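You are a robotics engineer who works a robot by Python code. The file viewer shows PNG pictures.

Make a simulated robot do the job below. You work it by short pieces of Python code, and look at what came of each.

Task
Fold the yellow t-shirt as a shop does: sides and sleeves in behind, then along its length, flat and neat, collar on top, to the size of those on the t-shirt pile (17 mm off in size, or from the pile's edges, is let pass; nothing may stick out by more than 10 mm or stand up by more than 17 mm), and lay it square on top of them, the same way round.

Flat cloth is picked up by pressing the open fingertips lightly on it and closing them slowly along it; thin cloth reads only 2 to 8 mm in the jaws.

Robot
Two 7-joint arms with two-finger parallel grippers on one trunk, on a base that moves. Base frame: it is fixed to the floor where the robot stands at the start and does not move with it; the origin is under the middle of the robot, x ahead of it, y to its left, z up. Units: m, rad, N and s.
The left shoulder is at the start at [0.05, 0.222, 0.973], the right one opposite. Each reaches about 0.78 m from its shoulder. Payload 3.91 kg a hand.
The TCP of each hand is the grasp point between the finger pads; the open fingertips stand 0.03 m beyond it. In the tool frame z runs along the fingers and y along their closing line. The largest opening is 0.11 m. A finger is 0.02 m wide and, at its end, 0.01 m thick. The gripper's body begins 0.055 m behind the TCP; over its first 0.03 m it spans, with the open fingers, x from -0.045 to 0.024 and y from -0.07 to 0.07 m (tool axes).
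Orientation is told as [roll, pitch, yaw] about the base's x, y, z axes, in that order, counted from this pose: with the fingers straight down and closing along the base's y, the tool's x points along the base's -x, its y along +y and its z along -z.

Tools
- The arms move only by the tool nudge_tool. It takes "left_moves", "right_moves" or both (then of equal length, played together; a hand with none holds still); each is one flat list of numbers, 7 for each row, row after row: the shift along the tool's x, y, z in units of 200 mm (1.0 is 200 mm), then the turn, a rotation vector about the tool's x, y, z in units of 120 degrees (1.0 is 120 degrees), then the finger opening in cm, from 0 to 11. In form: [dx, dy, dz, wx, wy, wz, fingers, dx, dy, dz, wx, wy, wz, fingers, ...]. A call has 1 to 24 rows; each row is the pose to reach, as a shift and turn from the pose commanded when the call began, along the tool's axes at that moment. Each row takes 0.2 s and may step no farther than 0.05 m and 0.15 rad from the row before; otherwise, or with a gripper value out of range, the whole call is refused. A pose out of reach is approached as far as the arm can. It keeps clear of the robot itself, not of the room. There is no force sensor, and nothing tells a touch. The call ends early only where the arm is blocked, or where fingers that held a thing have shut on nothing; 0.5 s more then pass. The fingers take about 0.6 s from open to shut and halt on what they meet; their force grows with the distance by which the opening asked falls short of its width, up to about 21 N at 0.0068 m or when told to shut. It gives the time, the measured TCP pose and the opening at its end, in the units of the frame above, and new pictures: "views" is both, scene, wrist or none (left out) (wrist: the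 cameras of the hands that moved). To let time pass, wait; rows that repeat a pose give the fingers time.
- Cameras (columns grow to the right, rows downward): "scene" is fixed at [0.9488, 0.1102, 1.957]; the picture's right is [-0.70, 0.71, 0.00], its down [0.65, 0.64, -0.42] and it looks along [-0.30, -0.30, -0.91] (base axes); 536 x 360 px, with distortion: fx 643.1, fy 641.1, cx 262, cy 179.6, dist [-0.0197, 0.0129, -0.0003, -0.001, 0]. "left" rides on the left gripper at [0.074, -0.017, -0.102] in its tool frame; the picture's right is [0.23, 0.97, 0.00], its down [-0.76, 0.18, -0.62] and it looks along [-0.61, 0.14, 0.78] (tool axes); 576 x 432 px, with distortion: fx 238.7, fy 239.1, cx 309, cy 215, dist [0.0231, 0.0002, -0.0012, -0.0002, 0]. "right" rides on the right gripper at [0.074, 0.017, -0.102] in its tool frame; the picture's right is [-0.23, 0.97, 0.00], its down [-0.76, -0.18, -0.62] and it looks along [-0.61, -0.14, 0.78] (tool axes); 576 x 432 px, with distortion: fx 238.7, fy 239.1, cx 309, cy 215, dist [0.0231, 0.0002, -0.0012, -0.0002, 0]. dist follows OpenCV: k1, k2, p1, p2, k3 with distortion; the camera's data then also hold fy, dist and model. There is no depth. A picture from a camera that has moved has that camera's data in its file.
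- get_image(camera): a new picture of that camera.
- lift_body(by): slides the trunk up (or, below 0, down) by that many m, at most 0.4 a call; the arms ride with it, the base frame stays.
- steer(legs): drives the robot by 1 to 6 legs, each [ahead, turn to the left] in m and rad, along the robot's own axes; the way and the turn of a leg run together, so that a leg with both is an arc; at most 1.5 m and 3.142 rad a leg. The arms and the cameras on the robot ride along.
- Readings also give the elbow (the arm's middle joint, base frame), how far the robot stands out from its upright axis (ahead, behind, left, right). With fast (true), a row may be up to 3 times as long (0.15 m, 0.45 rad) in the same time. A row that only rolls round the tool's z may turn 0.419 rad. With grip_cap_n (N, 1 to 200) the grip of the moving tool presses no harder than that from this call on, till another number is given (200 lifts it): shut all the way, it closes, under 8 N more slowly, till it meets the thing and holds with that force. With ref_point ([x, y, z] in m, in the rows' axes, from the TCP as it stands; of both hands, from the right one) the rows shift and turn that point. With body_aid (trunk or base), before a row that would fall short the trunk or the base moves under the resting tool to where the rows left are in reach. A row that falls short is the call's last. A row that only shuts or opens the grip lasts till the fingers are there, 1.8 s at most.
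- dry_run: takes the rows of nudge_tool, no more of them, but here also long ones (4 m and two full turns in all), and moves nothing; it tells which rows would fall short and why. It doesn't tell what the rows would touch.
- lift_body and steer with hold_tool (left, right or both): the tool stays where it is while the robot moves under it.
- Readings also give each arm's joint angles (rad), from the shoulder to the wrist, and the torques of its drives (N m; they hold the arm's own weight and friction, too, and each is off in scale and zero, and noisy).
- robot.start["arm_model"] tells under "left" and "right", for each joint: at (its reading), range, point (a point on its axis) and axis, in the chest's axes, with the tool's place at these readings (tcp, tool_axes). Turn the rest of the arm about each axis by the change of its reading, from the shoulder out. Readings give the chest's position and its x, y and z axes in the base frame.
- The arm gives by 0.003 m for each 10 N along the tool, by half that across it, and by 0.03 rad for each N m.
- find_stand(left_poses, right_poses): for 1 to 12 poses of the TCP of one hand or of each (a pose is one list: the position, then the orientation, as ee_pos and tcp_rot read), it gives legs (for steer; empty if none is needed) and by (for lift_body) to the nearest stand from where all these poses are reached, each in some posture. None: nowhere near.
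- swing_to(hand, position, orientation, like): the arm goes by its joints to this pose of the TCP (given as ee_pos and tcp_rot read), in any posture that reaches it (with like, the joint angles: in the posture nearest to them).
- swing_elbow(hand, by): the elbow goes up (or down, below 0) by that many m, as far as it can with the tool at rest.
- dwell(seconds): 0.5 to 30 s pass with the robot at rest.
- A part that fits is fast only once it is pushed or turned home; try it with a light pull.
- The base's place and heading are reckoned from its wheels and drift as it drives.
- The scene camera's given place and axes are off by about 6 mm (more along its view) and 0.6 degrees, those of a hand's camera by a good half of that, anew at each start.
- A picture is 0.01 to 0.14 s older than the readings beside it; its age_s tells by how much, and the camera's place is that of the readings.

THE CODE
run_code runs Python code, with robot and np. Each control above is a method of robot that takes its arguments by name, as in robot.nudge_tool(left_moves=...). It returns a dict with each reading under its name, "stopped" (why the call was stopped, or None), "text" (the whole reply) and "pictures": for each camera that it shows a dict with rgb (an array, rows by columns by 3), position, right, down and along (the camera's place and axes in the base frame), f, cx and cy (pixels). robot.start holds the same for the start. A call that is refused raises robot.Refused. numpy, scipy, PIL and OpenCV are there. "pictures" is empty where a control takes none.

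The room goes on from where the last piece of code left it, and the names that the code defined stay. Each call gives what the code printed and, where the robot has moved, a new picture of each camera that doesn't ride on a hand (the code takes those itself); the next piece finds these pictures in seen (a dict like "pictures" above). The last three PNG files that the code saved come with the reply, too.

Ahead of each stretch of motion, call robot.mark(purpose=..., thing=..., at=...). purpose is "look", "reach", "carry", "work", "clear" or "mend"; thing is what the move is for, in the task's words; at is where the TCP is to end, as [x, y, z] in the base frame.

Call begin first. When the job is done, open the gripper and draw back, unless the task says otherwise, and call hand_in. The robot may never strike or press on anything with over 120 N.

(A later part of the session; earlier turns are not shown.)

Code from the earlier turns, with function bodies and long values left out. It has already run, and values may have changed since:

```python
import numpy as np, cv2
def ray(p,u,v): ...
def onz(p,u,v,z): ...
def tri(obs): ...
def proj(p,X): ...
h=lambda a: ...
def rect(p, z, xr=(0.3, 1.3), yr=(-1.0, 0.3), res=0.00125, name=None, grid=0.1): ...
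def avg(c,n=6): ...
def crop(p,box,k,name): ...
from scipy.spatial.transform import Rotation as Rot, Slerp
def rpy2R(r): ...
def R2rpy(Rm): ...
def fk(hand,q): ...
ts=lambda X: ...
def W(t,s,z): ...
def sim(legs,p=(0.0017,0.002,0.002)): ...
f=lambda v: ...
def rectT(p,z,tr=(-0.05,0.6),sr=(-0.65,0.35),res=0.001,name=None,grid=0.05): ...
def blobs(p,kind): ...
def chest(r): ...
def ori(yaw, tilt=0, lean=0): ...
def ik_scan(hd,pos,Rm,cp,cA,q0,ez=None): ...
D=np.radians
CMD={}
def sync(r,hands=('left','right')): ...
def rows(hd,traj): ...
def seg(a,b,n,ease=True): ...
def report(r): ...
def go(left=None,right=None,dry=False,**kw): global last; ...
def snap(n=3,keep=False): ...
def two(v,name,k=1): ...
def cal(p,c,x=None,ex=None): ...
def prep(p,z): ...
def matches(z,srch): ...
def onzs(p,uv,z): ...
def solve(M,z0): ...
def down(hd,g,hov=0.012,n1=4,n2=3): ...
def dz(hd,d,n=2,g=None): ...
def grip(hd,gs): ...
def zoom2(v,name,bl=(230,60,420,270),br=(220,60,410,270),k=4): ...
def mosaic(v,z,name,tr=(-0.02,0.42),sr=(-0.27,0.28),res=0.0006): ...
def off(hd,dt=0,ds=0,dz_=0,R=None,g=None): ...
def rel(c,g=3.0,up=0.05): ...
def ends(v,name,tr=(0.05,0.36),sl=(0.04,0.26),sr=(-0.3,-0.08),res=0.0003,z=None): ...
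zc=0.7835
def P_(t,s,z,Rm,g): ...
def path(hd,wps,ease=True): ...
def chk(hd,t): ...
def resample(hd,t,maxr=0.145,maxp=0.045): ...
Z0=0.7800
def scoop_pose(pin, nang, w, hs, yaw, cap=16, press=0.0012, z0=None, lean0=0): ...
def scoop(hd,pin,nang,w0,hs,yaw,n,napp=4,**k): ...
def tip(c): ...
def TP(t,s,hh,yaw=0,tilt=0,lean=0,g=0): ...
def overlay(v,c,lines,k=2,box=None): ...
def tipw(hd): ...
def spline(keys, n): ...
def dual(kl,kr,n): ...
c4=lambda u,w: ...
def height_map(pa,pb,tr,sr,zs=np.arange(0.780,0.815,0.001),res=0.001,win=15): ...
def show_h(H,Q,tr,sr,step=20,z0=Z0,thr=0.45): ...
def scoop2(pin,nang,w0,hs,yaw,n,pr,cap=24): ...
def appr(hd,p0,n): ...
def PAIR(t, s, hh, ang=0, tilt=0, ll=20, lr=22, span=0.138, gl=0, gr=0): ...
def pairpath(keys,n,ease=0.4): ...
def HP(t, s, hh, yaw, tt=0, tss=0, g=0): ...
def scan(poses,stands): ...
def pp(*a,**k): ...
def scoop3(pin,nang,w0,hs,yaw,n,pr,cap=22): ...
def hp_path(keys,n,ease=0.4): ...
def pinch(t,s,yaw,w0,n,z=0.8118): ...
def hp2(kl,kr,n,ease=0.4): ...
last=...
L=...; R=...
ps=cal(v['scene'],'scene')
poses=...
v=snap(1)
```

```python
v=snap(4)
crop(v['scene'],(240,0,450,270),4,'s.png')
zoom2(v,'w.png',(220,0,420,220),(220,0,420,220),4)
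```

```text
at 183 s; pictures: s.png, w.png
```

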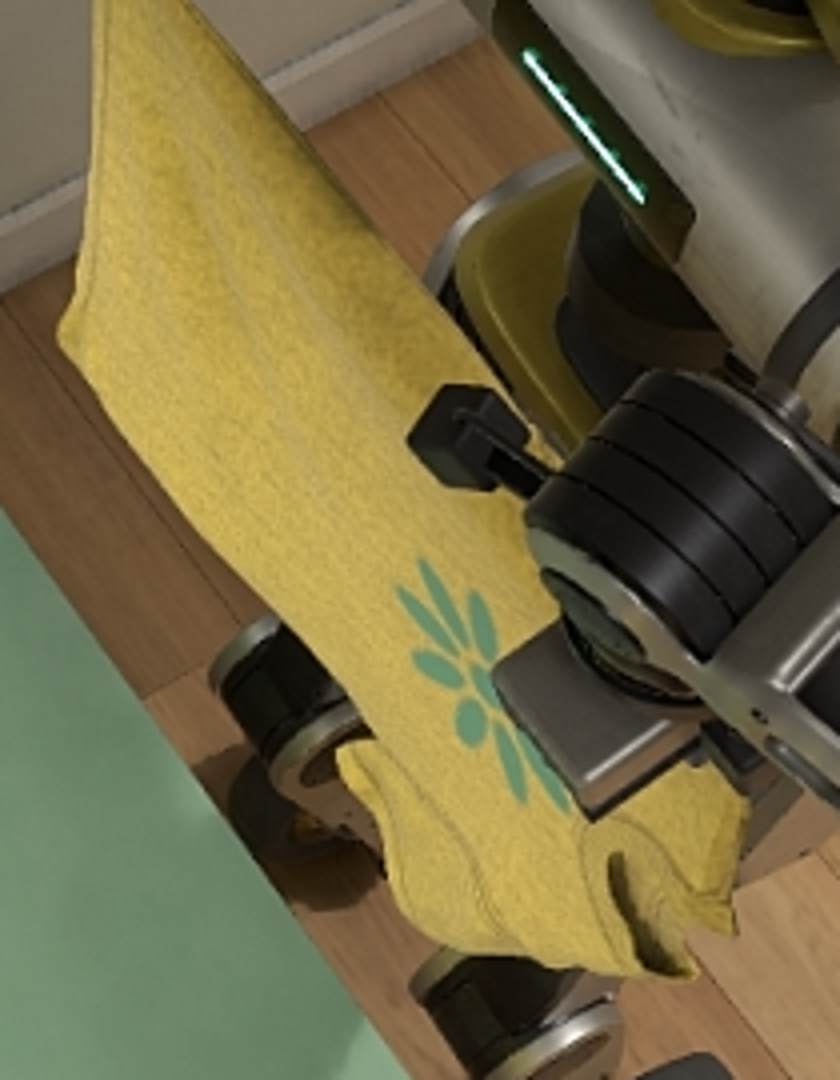

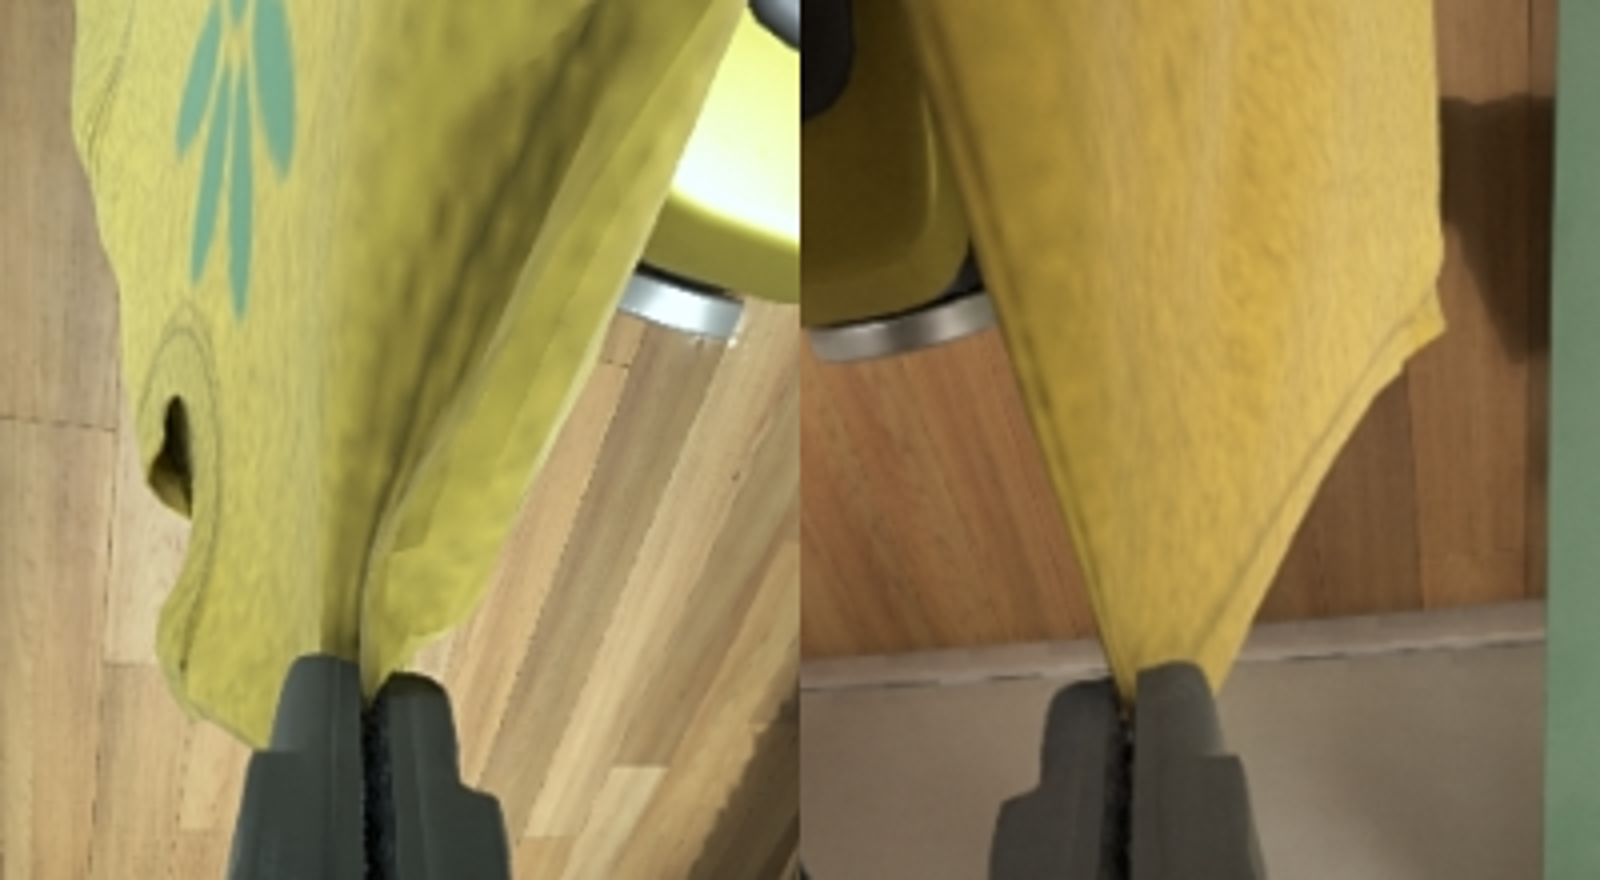

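```python
robot.mark(purpose='work',thing='yellow t-shirt',at=list(map(float,HP(0.39,-0.237,0.015,-90,15)[0])))
r=robot.lift_body(by=-0.15);last=r;sync(r)
print(tip(CMD['left']),tip(CMD['right']),r['chest position'])
hl=tip(CMD['left'])[2]-Z0;hr=tip(CMD['right'])[2]-Z0
kr=[(-0.045,-0.237,hr,-90,-18,0,0),(0.10,-0.237,0.255,-90,-18,0,0),(0.25,-0.237,0.17,-90,-8,0,0),(0.345,-0.237,0.075,-90,4,0,0),(0.39,-0.237,0.018,-90,10,0,0)]
kl=[(-0.045,0.133,hl,90,-18,0,0),(0.088,0.137,0.221,90,-18,0,0),(0.221,0.141,0.149,90,-8,0,0),(0.31,0.143,0.067,90,2,0,0),(0.353,0.143,0.018,90,6,0,0)]
L,R=hp2(kl,kr,20,0.35)
print(chk('left',L),chk('right',R))
d=go(L,R,dry=True)
if 'every row' in d['text']:
    r=go(L,R)
    v=snap(3)
    mosaic(v,zc,'m.png',(-0.05,0.42),(-0.32,0.28))
    two(v,'w.png',1.4)
```

```text
[-0.046  0.133  1.024] [-0.045 -0.237  1.06 ] [0.3126, -0.1383, 1.0627]
[0.026 0.041] [0.031 0.047]
every row is in reach
left ts [0.349, 0.1413, 0.8244] err mm [-1.2 -1.4 -3.4] rot [ 0.001  0.011 -0.005] w 0.0022 q [1.681, 0.499, -1.984, 1.073, -1.356, 1.225, -1.005] tq [13.78, 0.5, 3.48, -2.21, -0.32, 0.03, 0.08] elb [0.084 0.273 1.084]
right ts [0.3854, -0.2368, 0.8278] err mm [0.6 0.1 0.3] rot [ 0.001 -0.004  0.004] w 0.0022 q [1.599, 0.204, -1.902, 0.712, -1.381, 1.22, -1.114] tq [17.76, 0.66, 3.16, -1.38, -0.33, -0.28, -0.02] elb [ 0.087 -0.341  1.064]
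stopped None chest [0.3125, -0.1382, 1.0623] clock 190.0
at 190 s; pictures: scene, m.png, w.png
```

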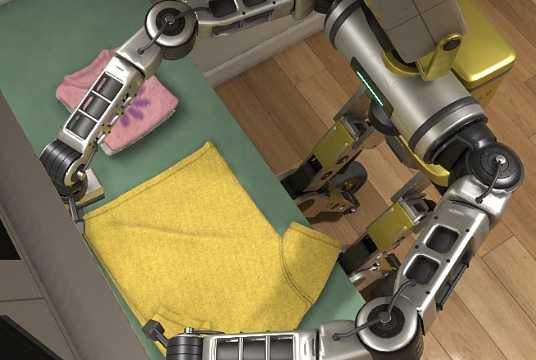

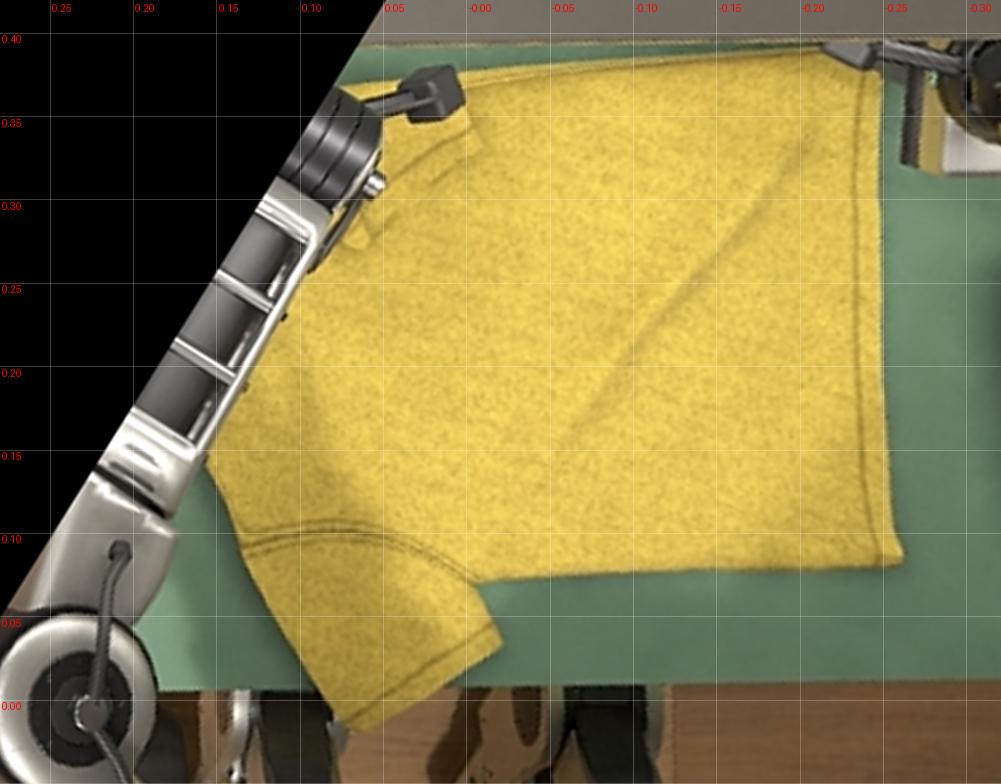

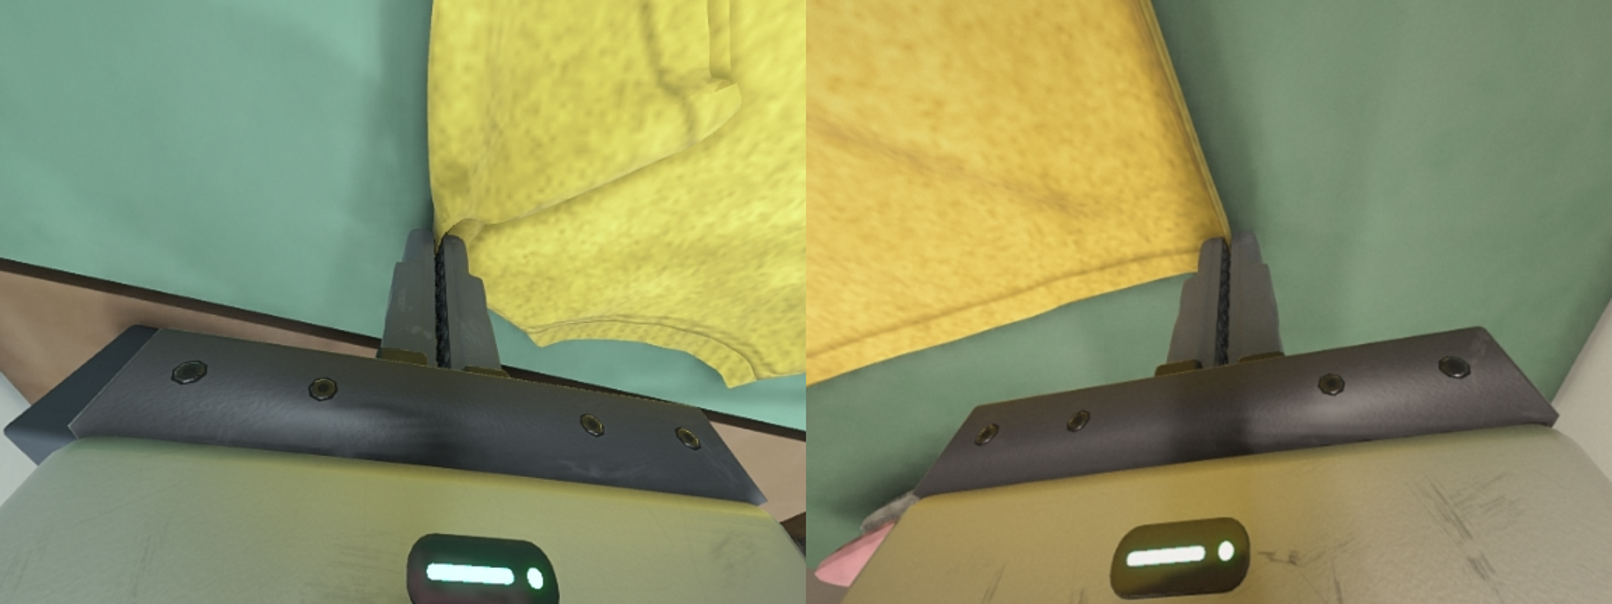

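```python
print(zc)
ends(v,'e.png',tr=(0.1,0.43),sl=(-0.05,0.23),sr=(-0.3,-0.05),res=0.0004,z=0.784)
pl=cal(v['left'],'left')
for uv in ((541,346),(729,387),(741,90),(720,80)):
    print(uv,np.round(ts(onz(pl,uv[0]/1.4,uv[1]/1.4,0.785)),4))
```

```text
0.7835
(541, 346) [0.279 0.19  0.785]
(729, 387) [0.166 0.188 0.785]
(741, 90) [0.267 0.061 0.785]
(720, 80) [0.275 0.06  0.785]
at 190 s; pictures: e.png
```

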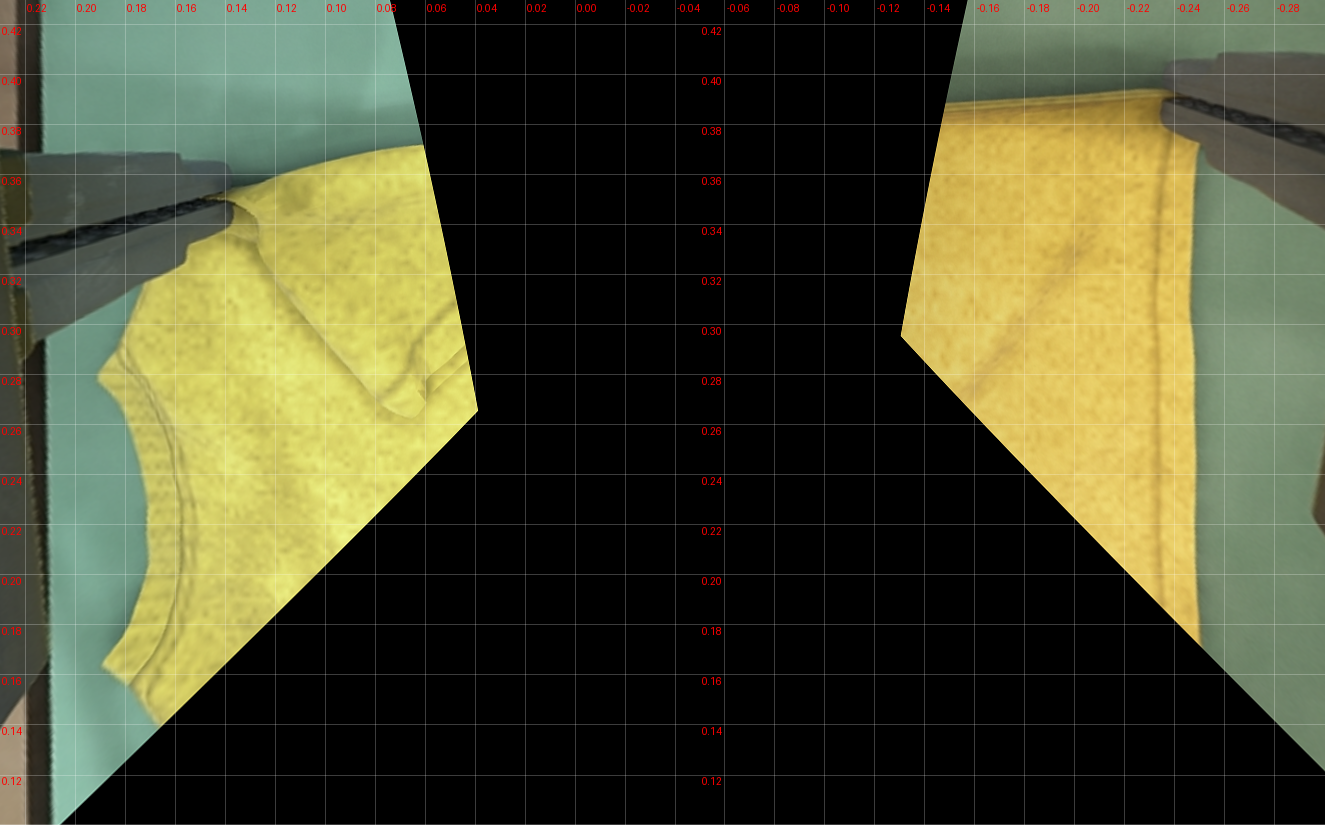

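```python
robot.mark(purpose='reach',thing='far sleeve of the yellow t-shirt',at=list(map(float,W(0.293,0.066,0.8142))))
L=path('left',[(HP(0.358,0.144,0.012,90,5,0,1.4),2),(HP(0.367,0.147,0.014,90,5,0,3.2),2)],ease=False)
L+=hp_path([(0.367,0.147,0.014,90,5,0,3.2),(0.368,0.150,0.04,90,4,0,3.2),(0.33,0.11,0.055,90,2,0,3.2),(0.293,0.075,0.04,90,0,0,3.2)],7)
print(chk('left',L))
r=go(L)
v=snap(3)
rectT(cal(v['left'],'left'),0.787,(0.2,0.42),(-0.06,0.16),0.0003,'e.png',0.02)
two(v,'w.png',1.4)
```

```text
[0.029 0.014]
left ts [0.2917, 0.0737, 0.8469] err mm [-1.6 -0.9 -3.1] rot [ 0.005  0.006 -0.005] w 0.0323 q [1.759, 0.459, -1.983, 1.299, -1.309, 1.314, -0.77] tq [12.48, -0.55, 4.07, -2.11, -0.05, 0.04, 0.11] elb [0.086 0.262 1.107]
right ts [0.385, -0.2374, 0.8281] err mm [ 0.1 -0.4  0.6] rot [ 0.001 -0.004  0.002] w 0.0022 q [1.599, 0.208, -1.904, 0.717, -1.381, 1.218, -1.11] tq [17.38, 0.22, 3.49, -1.5, -0.09, -0.22, -0.12] elb [ 0.087 -0.342  1.065]
stopped None chest [0.3126, -0.1383, 1.0635] clock 192.7
at 193 s; pictures: scene, e.png, w.png
```

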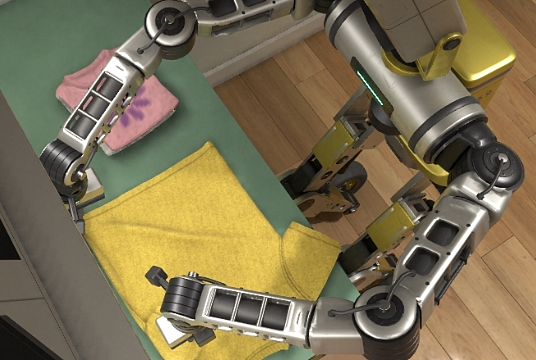

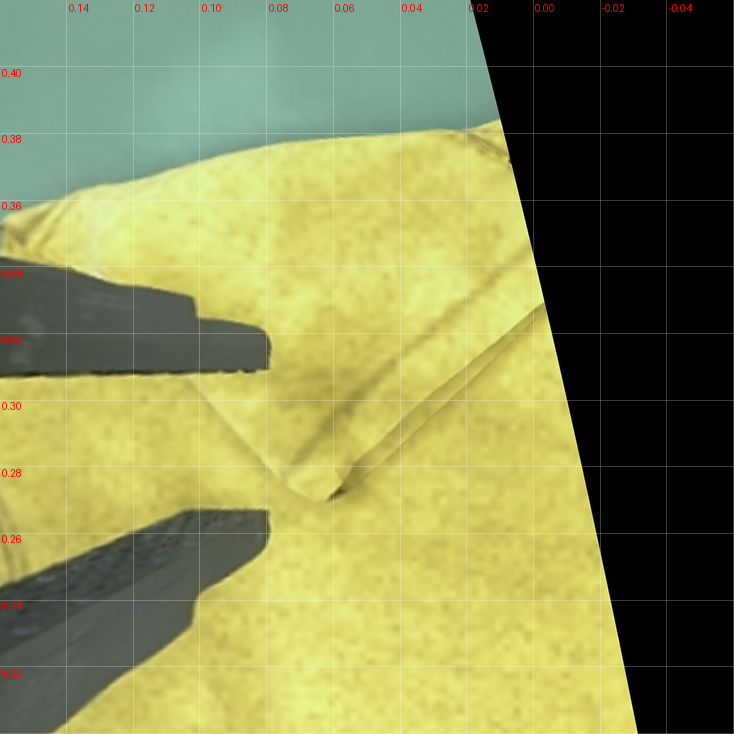

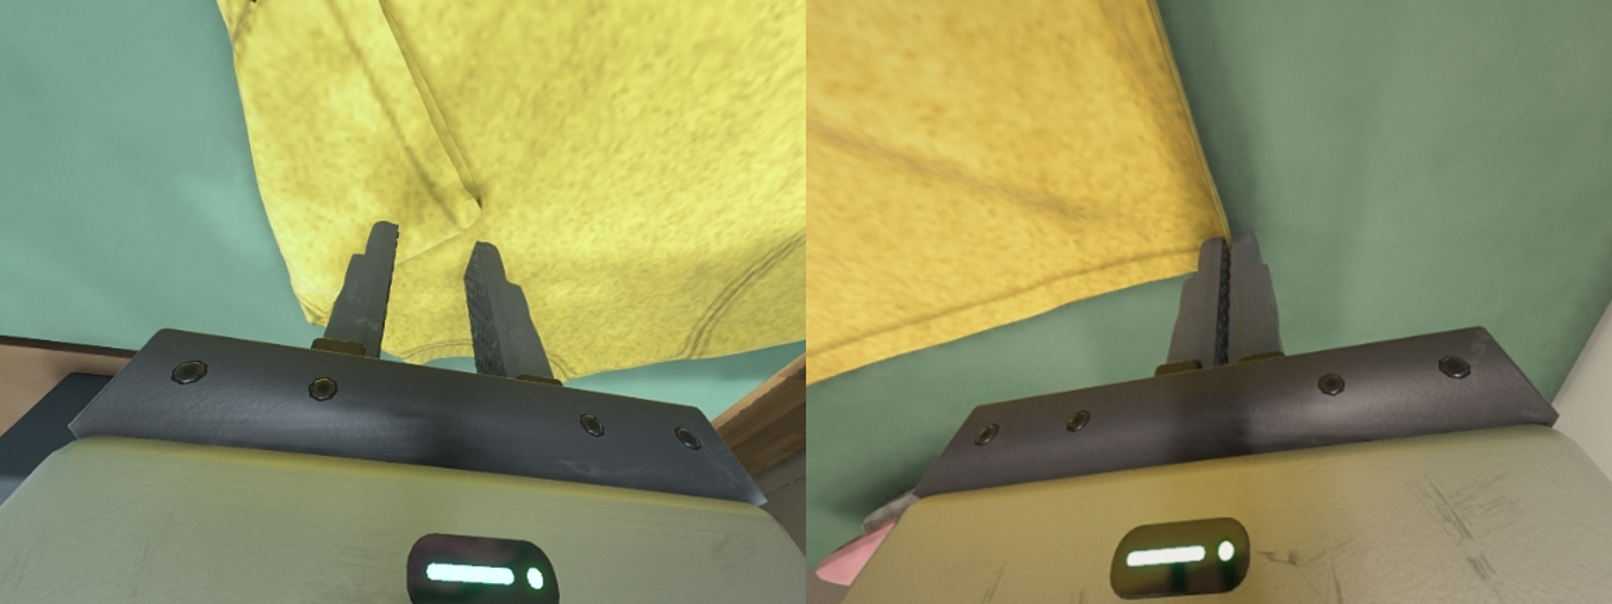

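```python
CMD['left'][0]=CMD['left'][0]+np.array([-1.4,-1.1,-3.2])*1e-3
CMD['left'][1]=Rot.from_rotvec([0.002,0.007,-0.003]).as_matrix()@CMD['left'][1]
p0,cl=pinch(0.297,0.066,90,0.034,6,z=0.8138)
L=seg(CMD['left'],p0,5)+cl
print(chk('left',L))
r=go(L)
v=snap(3)
two(v,'w.png',1.4)
crop(v['left'],(200,40,420,260),4,'c.png')
```

```text
[0.008 0.002]
left ts [0.2972, 0.0661, 0.8148] err mm [0.3 0.  1. ] rot [-0.005 -0.002  0.002] w 0.0027 q [1.691, 0.424, -1.991, 1.251, -1.34, 1.253, -0.764] tq [11.52, -0.4, 3.65, -1.72, 0.0, 0.08, 0.09] elb [0.091 0.252 1.089]
right ts [0.385, -0.2373, 0.8284] err mm [ 0.1 -0.3  0.9] rot [ 0.001 -0.004  0.002] w 0.0022 q [1.599, 0.208, -1.904, 0.717, -1.381, 1.218, -1.11] tq [17.14, -0.12, 3.46, -1.47, -0.12, -0.21, -0.06] elb [ 0.087 -0.342  1.065]
stopped None chest [0.3124, -0.1382, 1.0635] clock 200.6
at 201 s; pictures: scene, w.png, c.png
```

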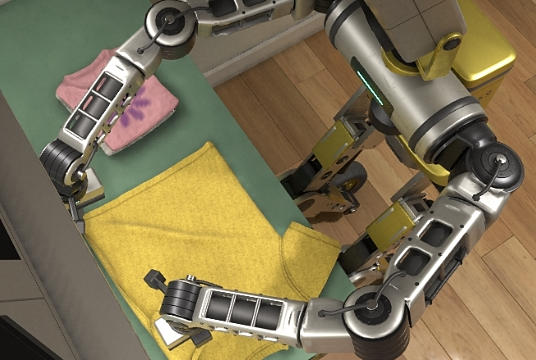

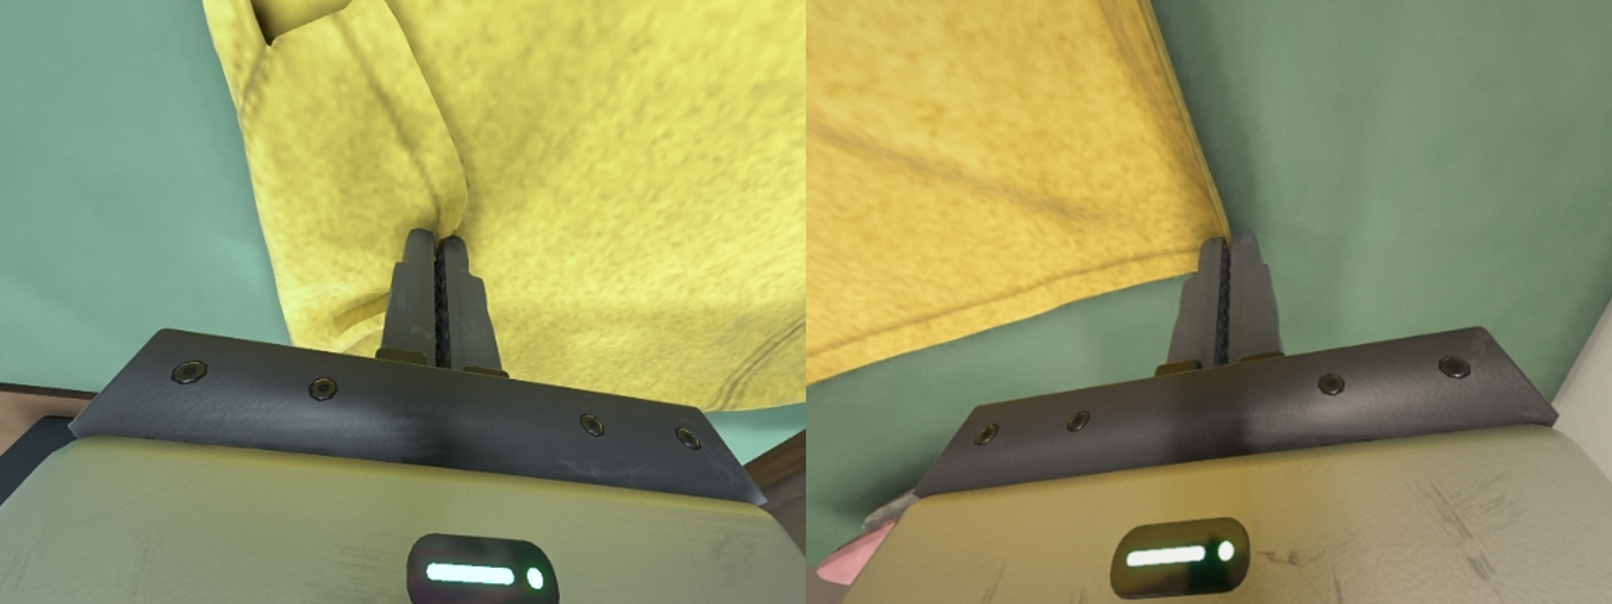

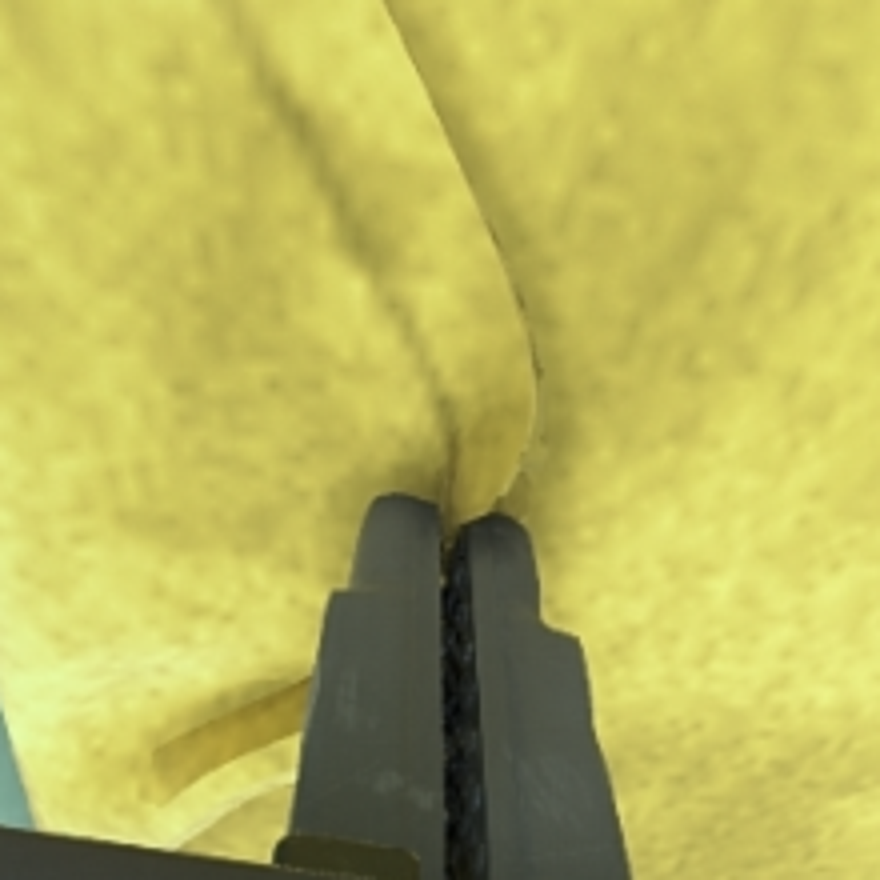

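```python
robot.mark(purpose='work',thing='far side and sleeve of the yellow t-shirt',at=list(map(float,HP(0.2,0.076,0.012,90,20)[0])))
kl=[(0.297,0.066,0.004,90,0,0,0),(0.285,0.068,0.03,90,3,0,0),(0.255,0.072,0.045,90,10,0,0),(0.225,0.075,0.035,90,17,0,0),(0.21,0.076,0.02,90,20,0,0)]
kr=[(0.39,-0.237,0.018,-90,10,0,0),(0.372,-0.238,0.045,-90,12,0,0),(0.335,-0.239,0.058,-90,17,0,0),(0.297,-0.24,0.042,-90,22,0,0),(0.277,-0.24,0.02,-90,25,0,0)]
L,R=hp2(kl,kr,12,0.35)
print(chk('left',L),chk('right',R))
r=go(L,R)
v=snap(3)
mosaic(v,zc,'m.png',(-0.05,0.42),(-0.32,0.28))
two(v,'w.png',1.4)
ends(v,'e.png',tr=(0.1,0.40),sl=(-0.05,0.23),sr=(-0.3,-0.05),res=0.0004,z=0.787)
```

```text
[0.014 0.046] [0.015 0.033]
left ts [0.1998, 0.0763, 0.8284] err mm [0.1 0.2 0.2] rot [-0.001  0.005  0.   ] w 0.0026 q [1.888, 0.691, -2.142, 2.044, -1.888, 1.075, -0.093] tq [9.14, -1.3, 4.22, -1.08, -0.37, 0.08, 0.1] elb [0.048 0.325 1.127]
right ts [0.2643, -0.2399, 0.8272] err mm [0.  0.1 0. ] rot [-0.002 -0.001  0.001] w 0.0022 q [1.808, 0.632, -2.093, 1.787, -1.909, 0.983, -0.309] tq [12.87, -0.67, 5.39, -0.47, -0.36, -0.14, -0.06] elb [ 0.033 -0.459  1.111]
stopped None chest [0.3127, -0.1382, 1.062] clock 203.5
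at 204 s; pictures: scene, m.png, w.png, e.png
```

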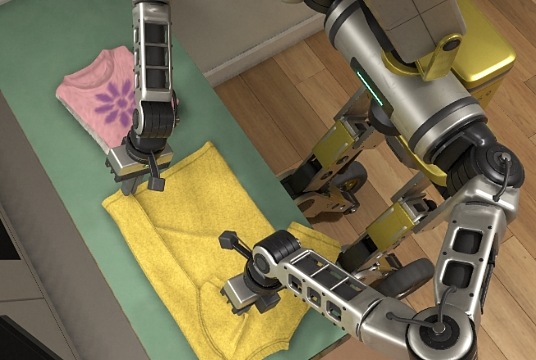

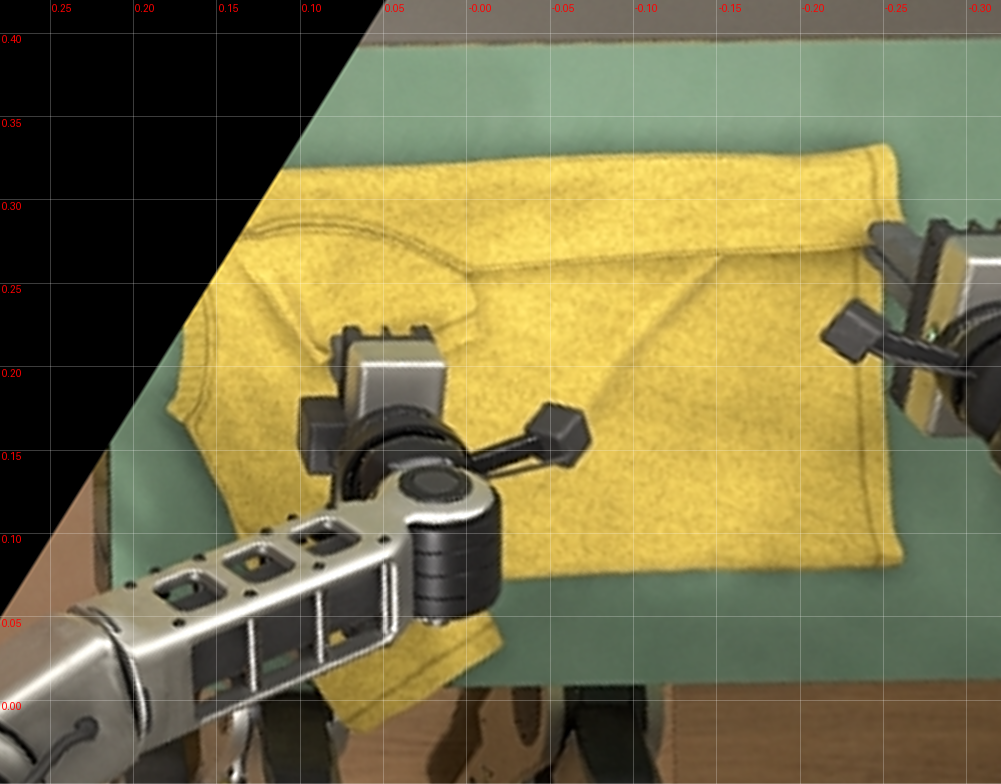

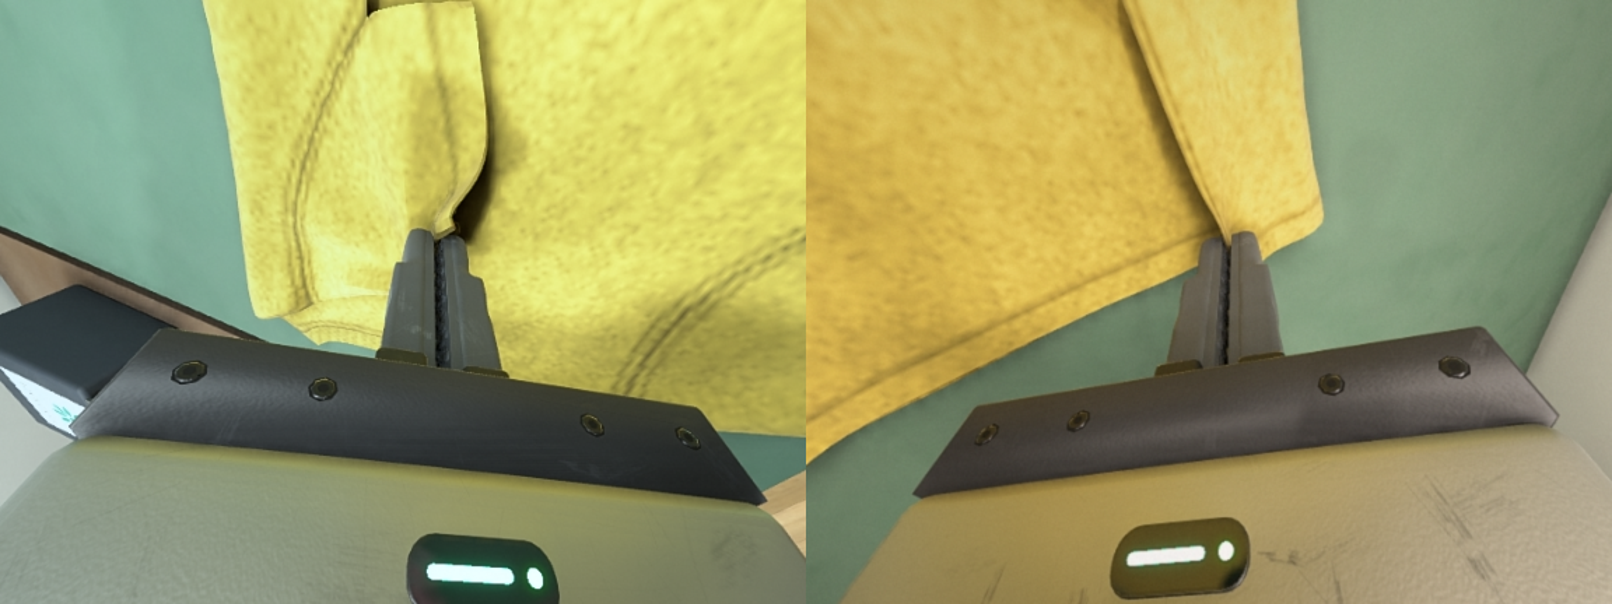

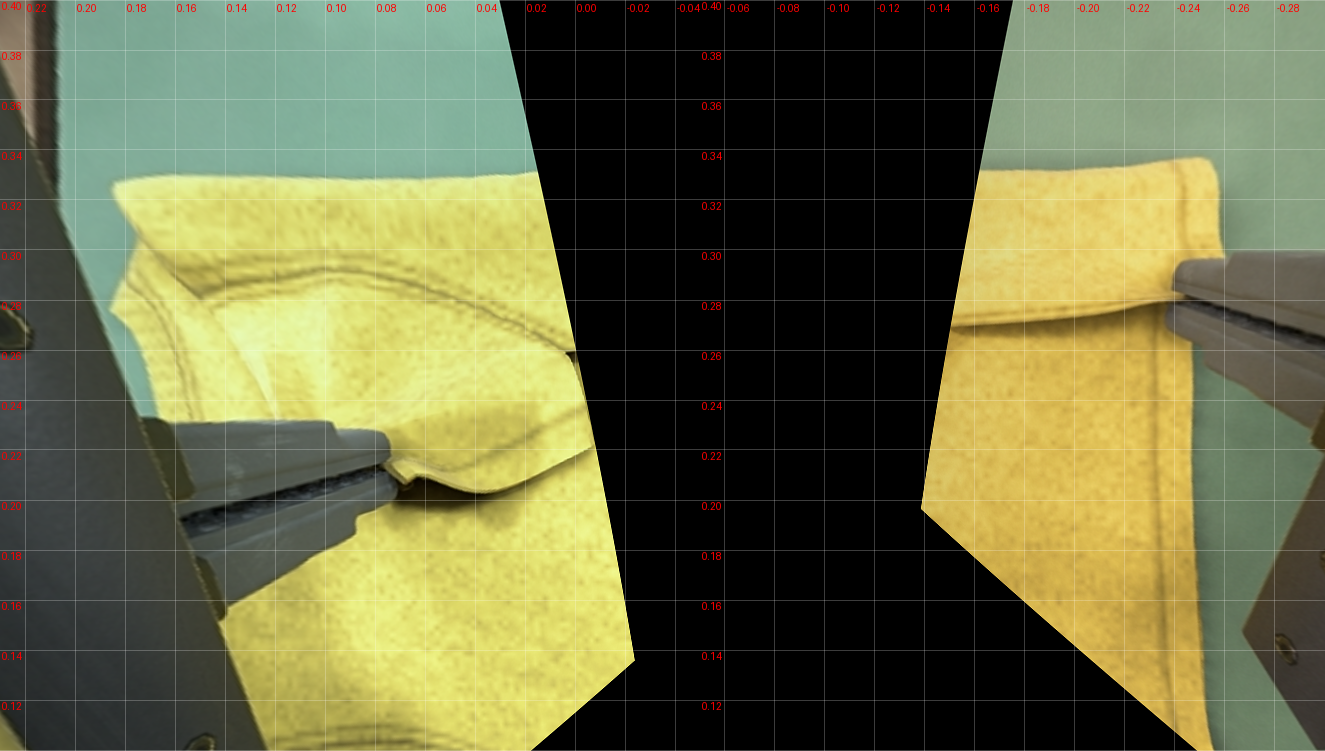

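```python
robot.mark(purpose='clear',thing='far side of the yellow t-shirt',at=list(map(float,HP(0.165,0.074,0.03,90,0)[0])))
L1=path('left',[(HP(0.204,0.072,0.014,90,10,0,0),2),(HP(0.206,0.072,0.0068,90,0,0,0),2),(HP(0.191,0.072,0.0068,90,0,0,3.2),4),(HP(0.165,0.073,0.011,90,0,0,3.2),3)],ease=False)
R1=path('right',[(HP(0.274,-0.239,0.015,-90,15,0,0),2),(HP(0.273,-0.239,0.011,-90,5,0,0),2),(HP(0.261,-0.239,0.010,-90,2,0,2.6),4),(HP(0.236,-0.239,0.011,-90,0,0,2.6),3)],ease=False)
print(chk('left',L1),chk('right',R1))
pl0,cll=scoop3((0.032,0.089),D(-58),0.032,0.004,D(32),6,(0.0008,0.0004))
pr0,clr=scoop3((0.096,-0.246),D(0),0.032,0.004,D(-90),6,(0.0008,0.0004))
print(tip(pl0),tip(pr0),tip(cll[-1]),tip(clr[-1]))
hl=[pl0[0]+[0,0,0.035],pl0[1],pl0[2]];hr=[pr0[0]+[0,0,0.035],pr0[1],pr0[2]]
def via(a,b,n,up=0.03):
    o=seg(a,b,n)
    for i,w in enumerate(o):
        k=(i+1)/n;w[0]=w[0]+np.array([0,0,up*np.sin(np.pi*k**0.6)])
    return o
L2=via(L1[-1],hl,11);R2=via(R1[-1],hr,11)
print(chk('left',L1+L2),chk('right',R1+R2))
d=go(L1+L2+[pl0,cll[-1]],R1+R2+[pr0,clr[-1]],dry=True)
```

```text
[0.009 0.087] [0.008 0.087]
[0.024 0.102 0.782] [ 0.08  -0.246  0.782] [0.031 0.091 0.783] [ 0.094 -0.246  0.783]
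[0.023 0.115] [0.024 0.087]
left hand would fall short: row 21, 22, 23, 24 (row 21: joint 4 at its end (1 is at the shoulder); short by 0.006 m and 0.035 rad; the last pose is in reach with the trunk moved by 0.1 m; with body_aid the robot looks for a place from which the rows are in reach)
at 204 s; pictures: scene
```

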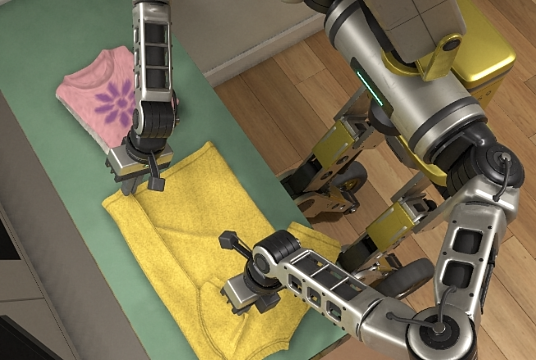

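```python
r=go(L1,R1)
def lift(by):
    global last
    z0=last['chest position'][2];pb={h:np.array(last[h+'_ee_pos']) for h in ('left','right')}
    r=robot.lift_body(by=by);last=r
    for h in ('left','right'):
        print(h,np.round((np.array(r[h+'_ee_pos'])-pb[h])*1000,1));CMD[h][0]=CMD[h][0]+np.array([0,0,by])
    report(r);return r
r=lift(0.085)
v=snap(3)
mosaic(v,zc,'m.png',(-0.05,0.42),(-0.32,0.28))
two(v,'w.png',1.4)
L2=via(CMD['left'],hl,11,0.01);R2=via(CMD['right'],hr,11,0.01)
d=go(L2+[pl0,cll[-1]],R2+[pr0,clr[-1]],dry=True)
```

```text
left ts [0.1649, 0.0735, 0.8213] err mm [0.  0.5 0.3] rot [-0.003  0.001  0.   ] w 0.032 q [1.852, 0.665, -2.094, 1.923, -1.471, 1.171, -0.354] tq [10.12, -0.54, 4.16, -1.54, -0.02, 0.11, 0.1] elb [0.055 0.317 1.121]
right ts [0.2366, -0.2398, 0.8215] err mm [ 0.4 -0.9  0.5] rot [-0.002 -0.007  0.002] w 0.0256 q [1.752, 0.557, -2.005, 1.543, -1.405, 1.237, -0.686] tq [13.66, -0.65, 5.27, -0.83, 0.03, -0.05, -0.1] elb [ 0.047 -0.439  1.101]
stopped None chest [0.3125, -0.1383, 1.0625] clock 206.2
left [ 0.5  0.  84.3]
right [ 0.1  0.7 83.7]
left ts [0.1654, 0.0736, 0.9056] err mm [ 0.5  0.5 -0.4] rot [-0.002  0.003  0.   ] w 0.032 q [1.862, 0.658, -2.11, 1.92, -1.461, 1.159, -0.358] tq [10.42, -0.55, 4.05, -0.8, 0.0, 0.16, 0.11] elb [0.055 0.315 1.208]
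right ts [0.2365, -0.2391, 0.9052] err mm [ 0.5 -0.2 -0.8] rot [-0.001 -0.005  0.004] w 0.0256 q [1.763, 0.55, -2.025, 1.543, -1.391, 1.223, -0.686] tq [14.34, -0.36, 5.48, -0.5, 0.12, 0.08, -0.07] elb [ 0.048 -0.438  1.189]
stopped None chest [0.3127, -0.1383, 1.1473] clock 207.8
every row is in reach
at 208 s; pictures: scene, m.png, w.png
```

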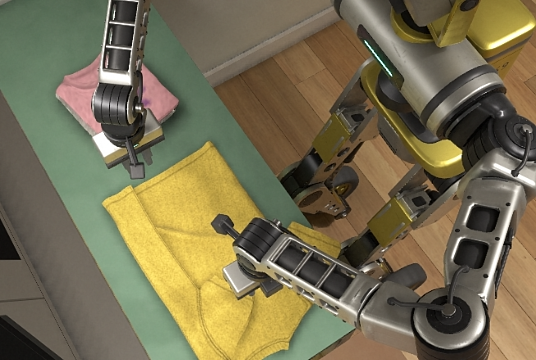

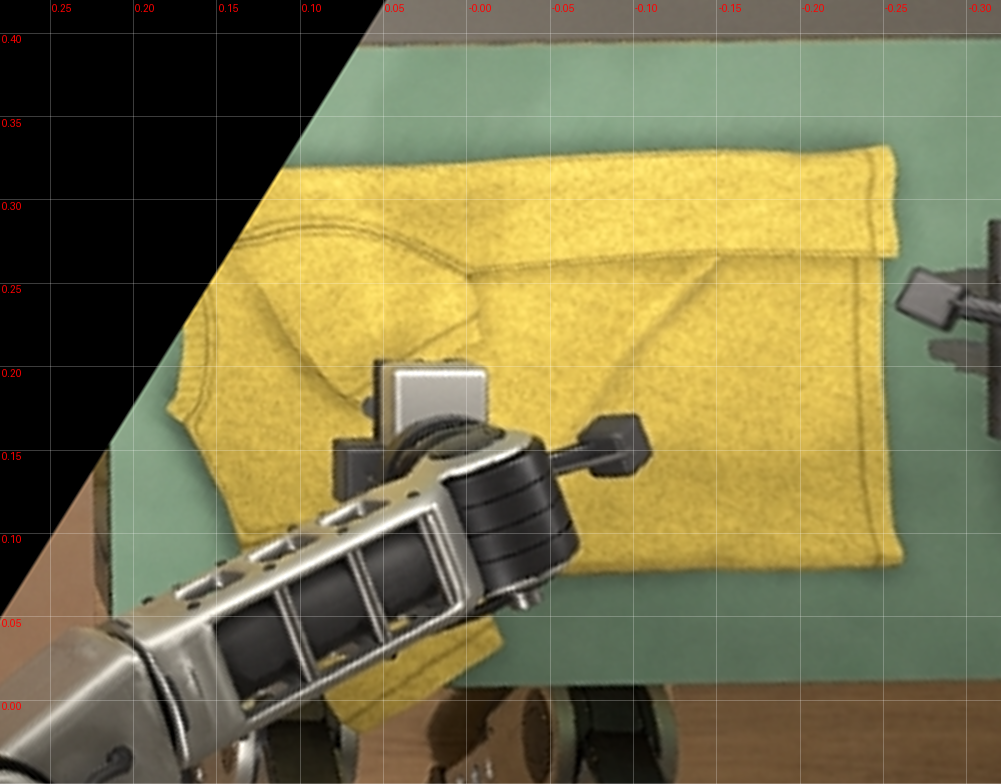

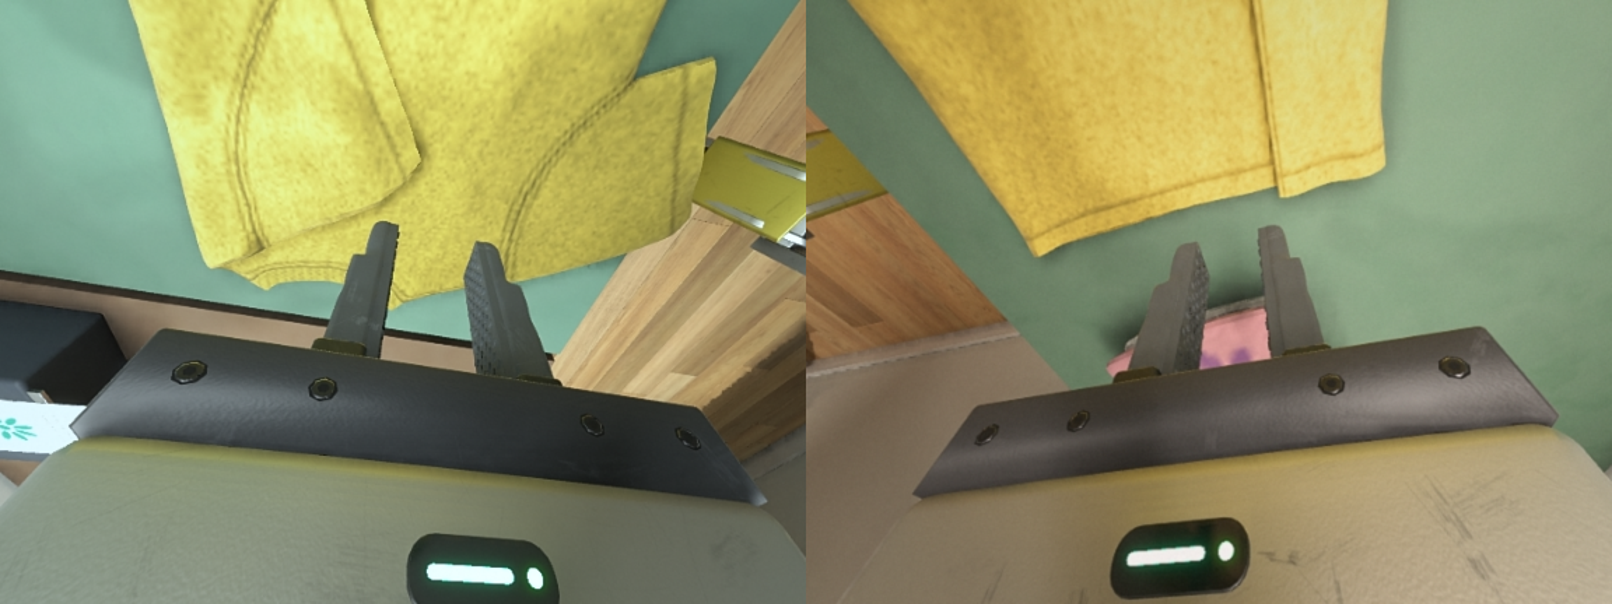

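```python
print(last['clock'], tip(CMD['left']), tip(CMD['right']))
VF=v
ends(v,'e.png',tr=(-0.04,0.38),sl=(-0.08,0.23),sr=(-0.3,-0.05),res=0.0004,z=0.786)
robot.mark(purpose='reach',thing='near sleeve and near hem corner of the yellow t-shirt',at=list(map(float,pl0[0])))
print(chk('left',L2),chk('right',R2))
r=go(L2,R2)
v=snap(3)
ends(v,'e2.png',tr=(-0.05,0.16),sl=(0.0,0.18),sr=(-0.3,-0.16),res=0.00025,z=0.7835)
two(v,'w.png',1.4)
```

```text
207.8 [0.165 0.073 0.876] [ 0.236 -0.239  0.876]
[0.018 0.115] [0.02  0.012]
left ts [0.0216, 0.1055, 0.8465] err mm [-0.2  0.4  0.2] rot [-0.004 -0.001  0.002] w 0.032 q [1.655, 0.981, -2.204, 2.468, -2.072, 1.101, -0.958] tq [6.38, -0.23, 3.28, 1.12, -0.1, 0.08, 0.14] elb [-0.002  0.387  1.15 ]
right ts [0.0769, -0.2464, 0.8466] err mm [-0.1 -0.4  0.3] rot [-0.001 -0.002  0.002] w 0.0317 q [1.724, 0.796, -2.194, 2.251, -1.944, 1.098, -0.075] tq [10.13, -0.47, 4.44, 0.96, 0.01, -0.11, -0.12] elb [ 0.004 -0.497  1.169]
stopped None chest [0.3127, -0.1382, 1.1466] clock 210.5
at 210 s; pictures: scene, e.png, e2.png, w.png
```

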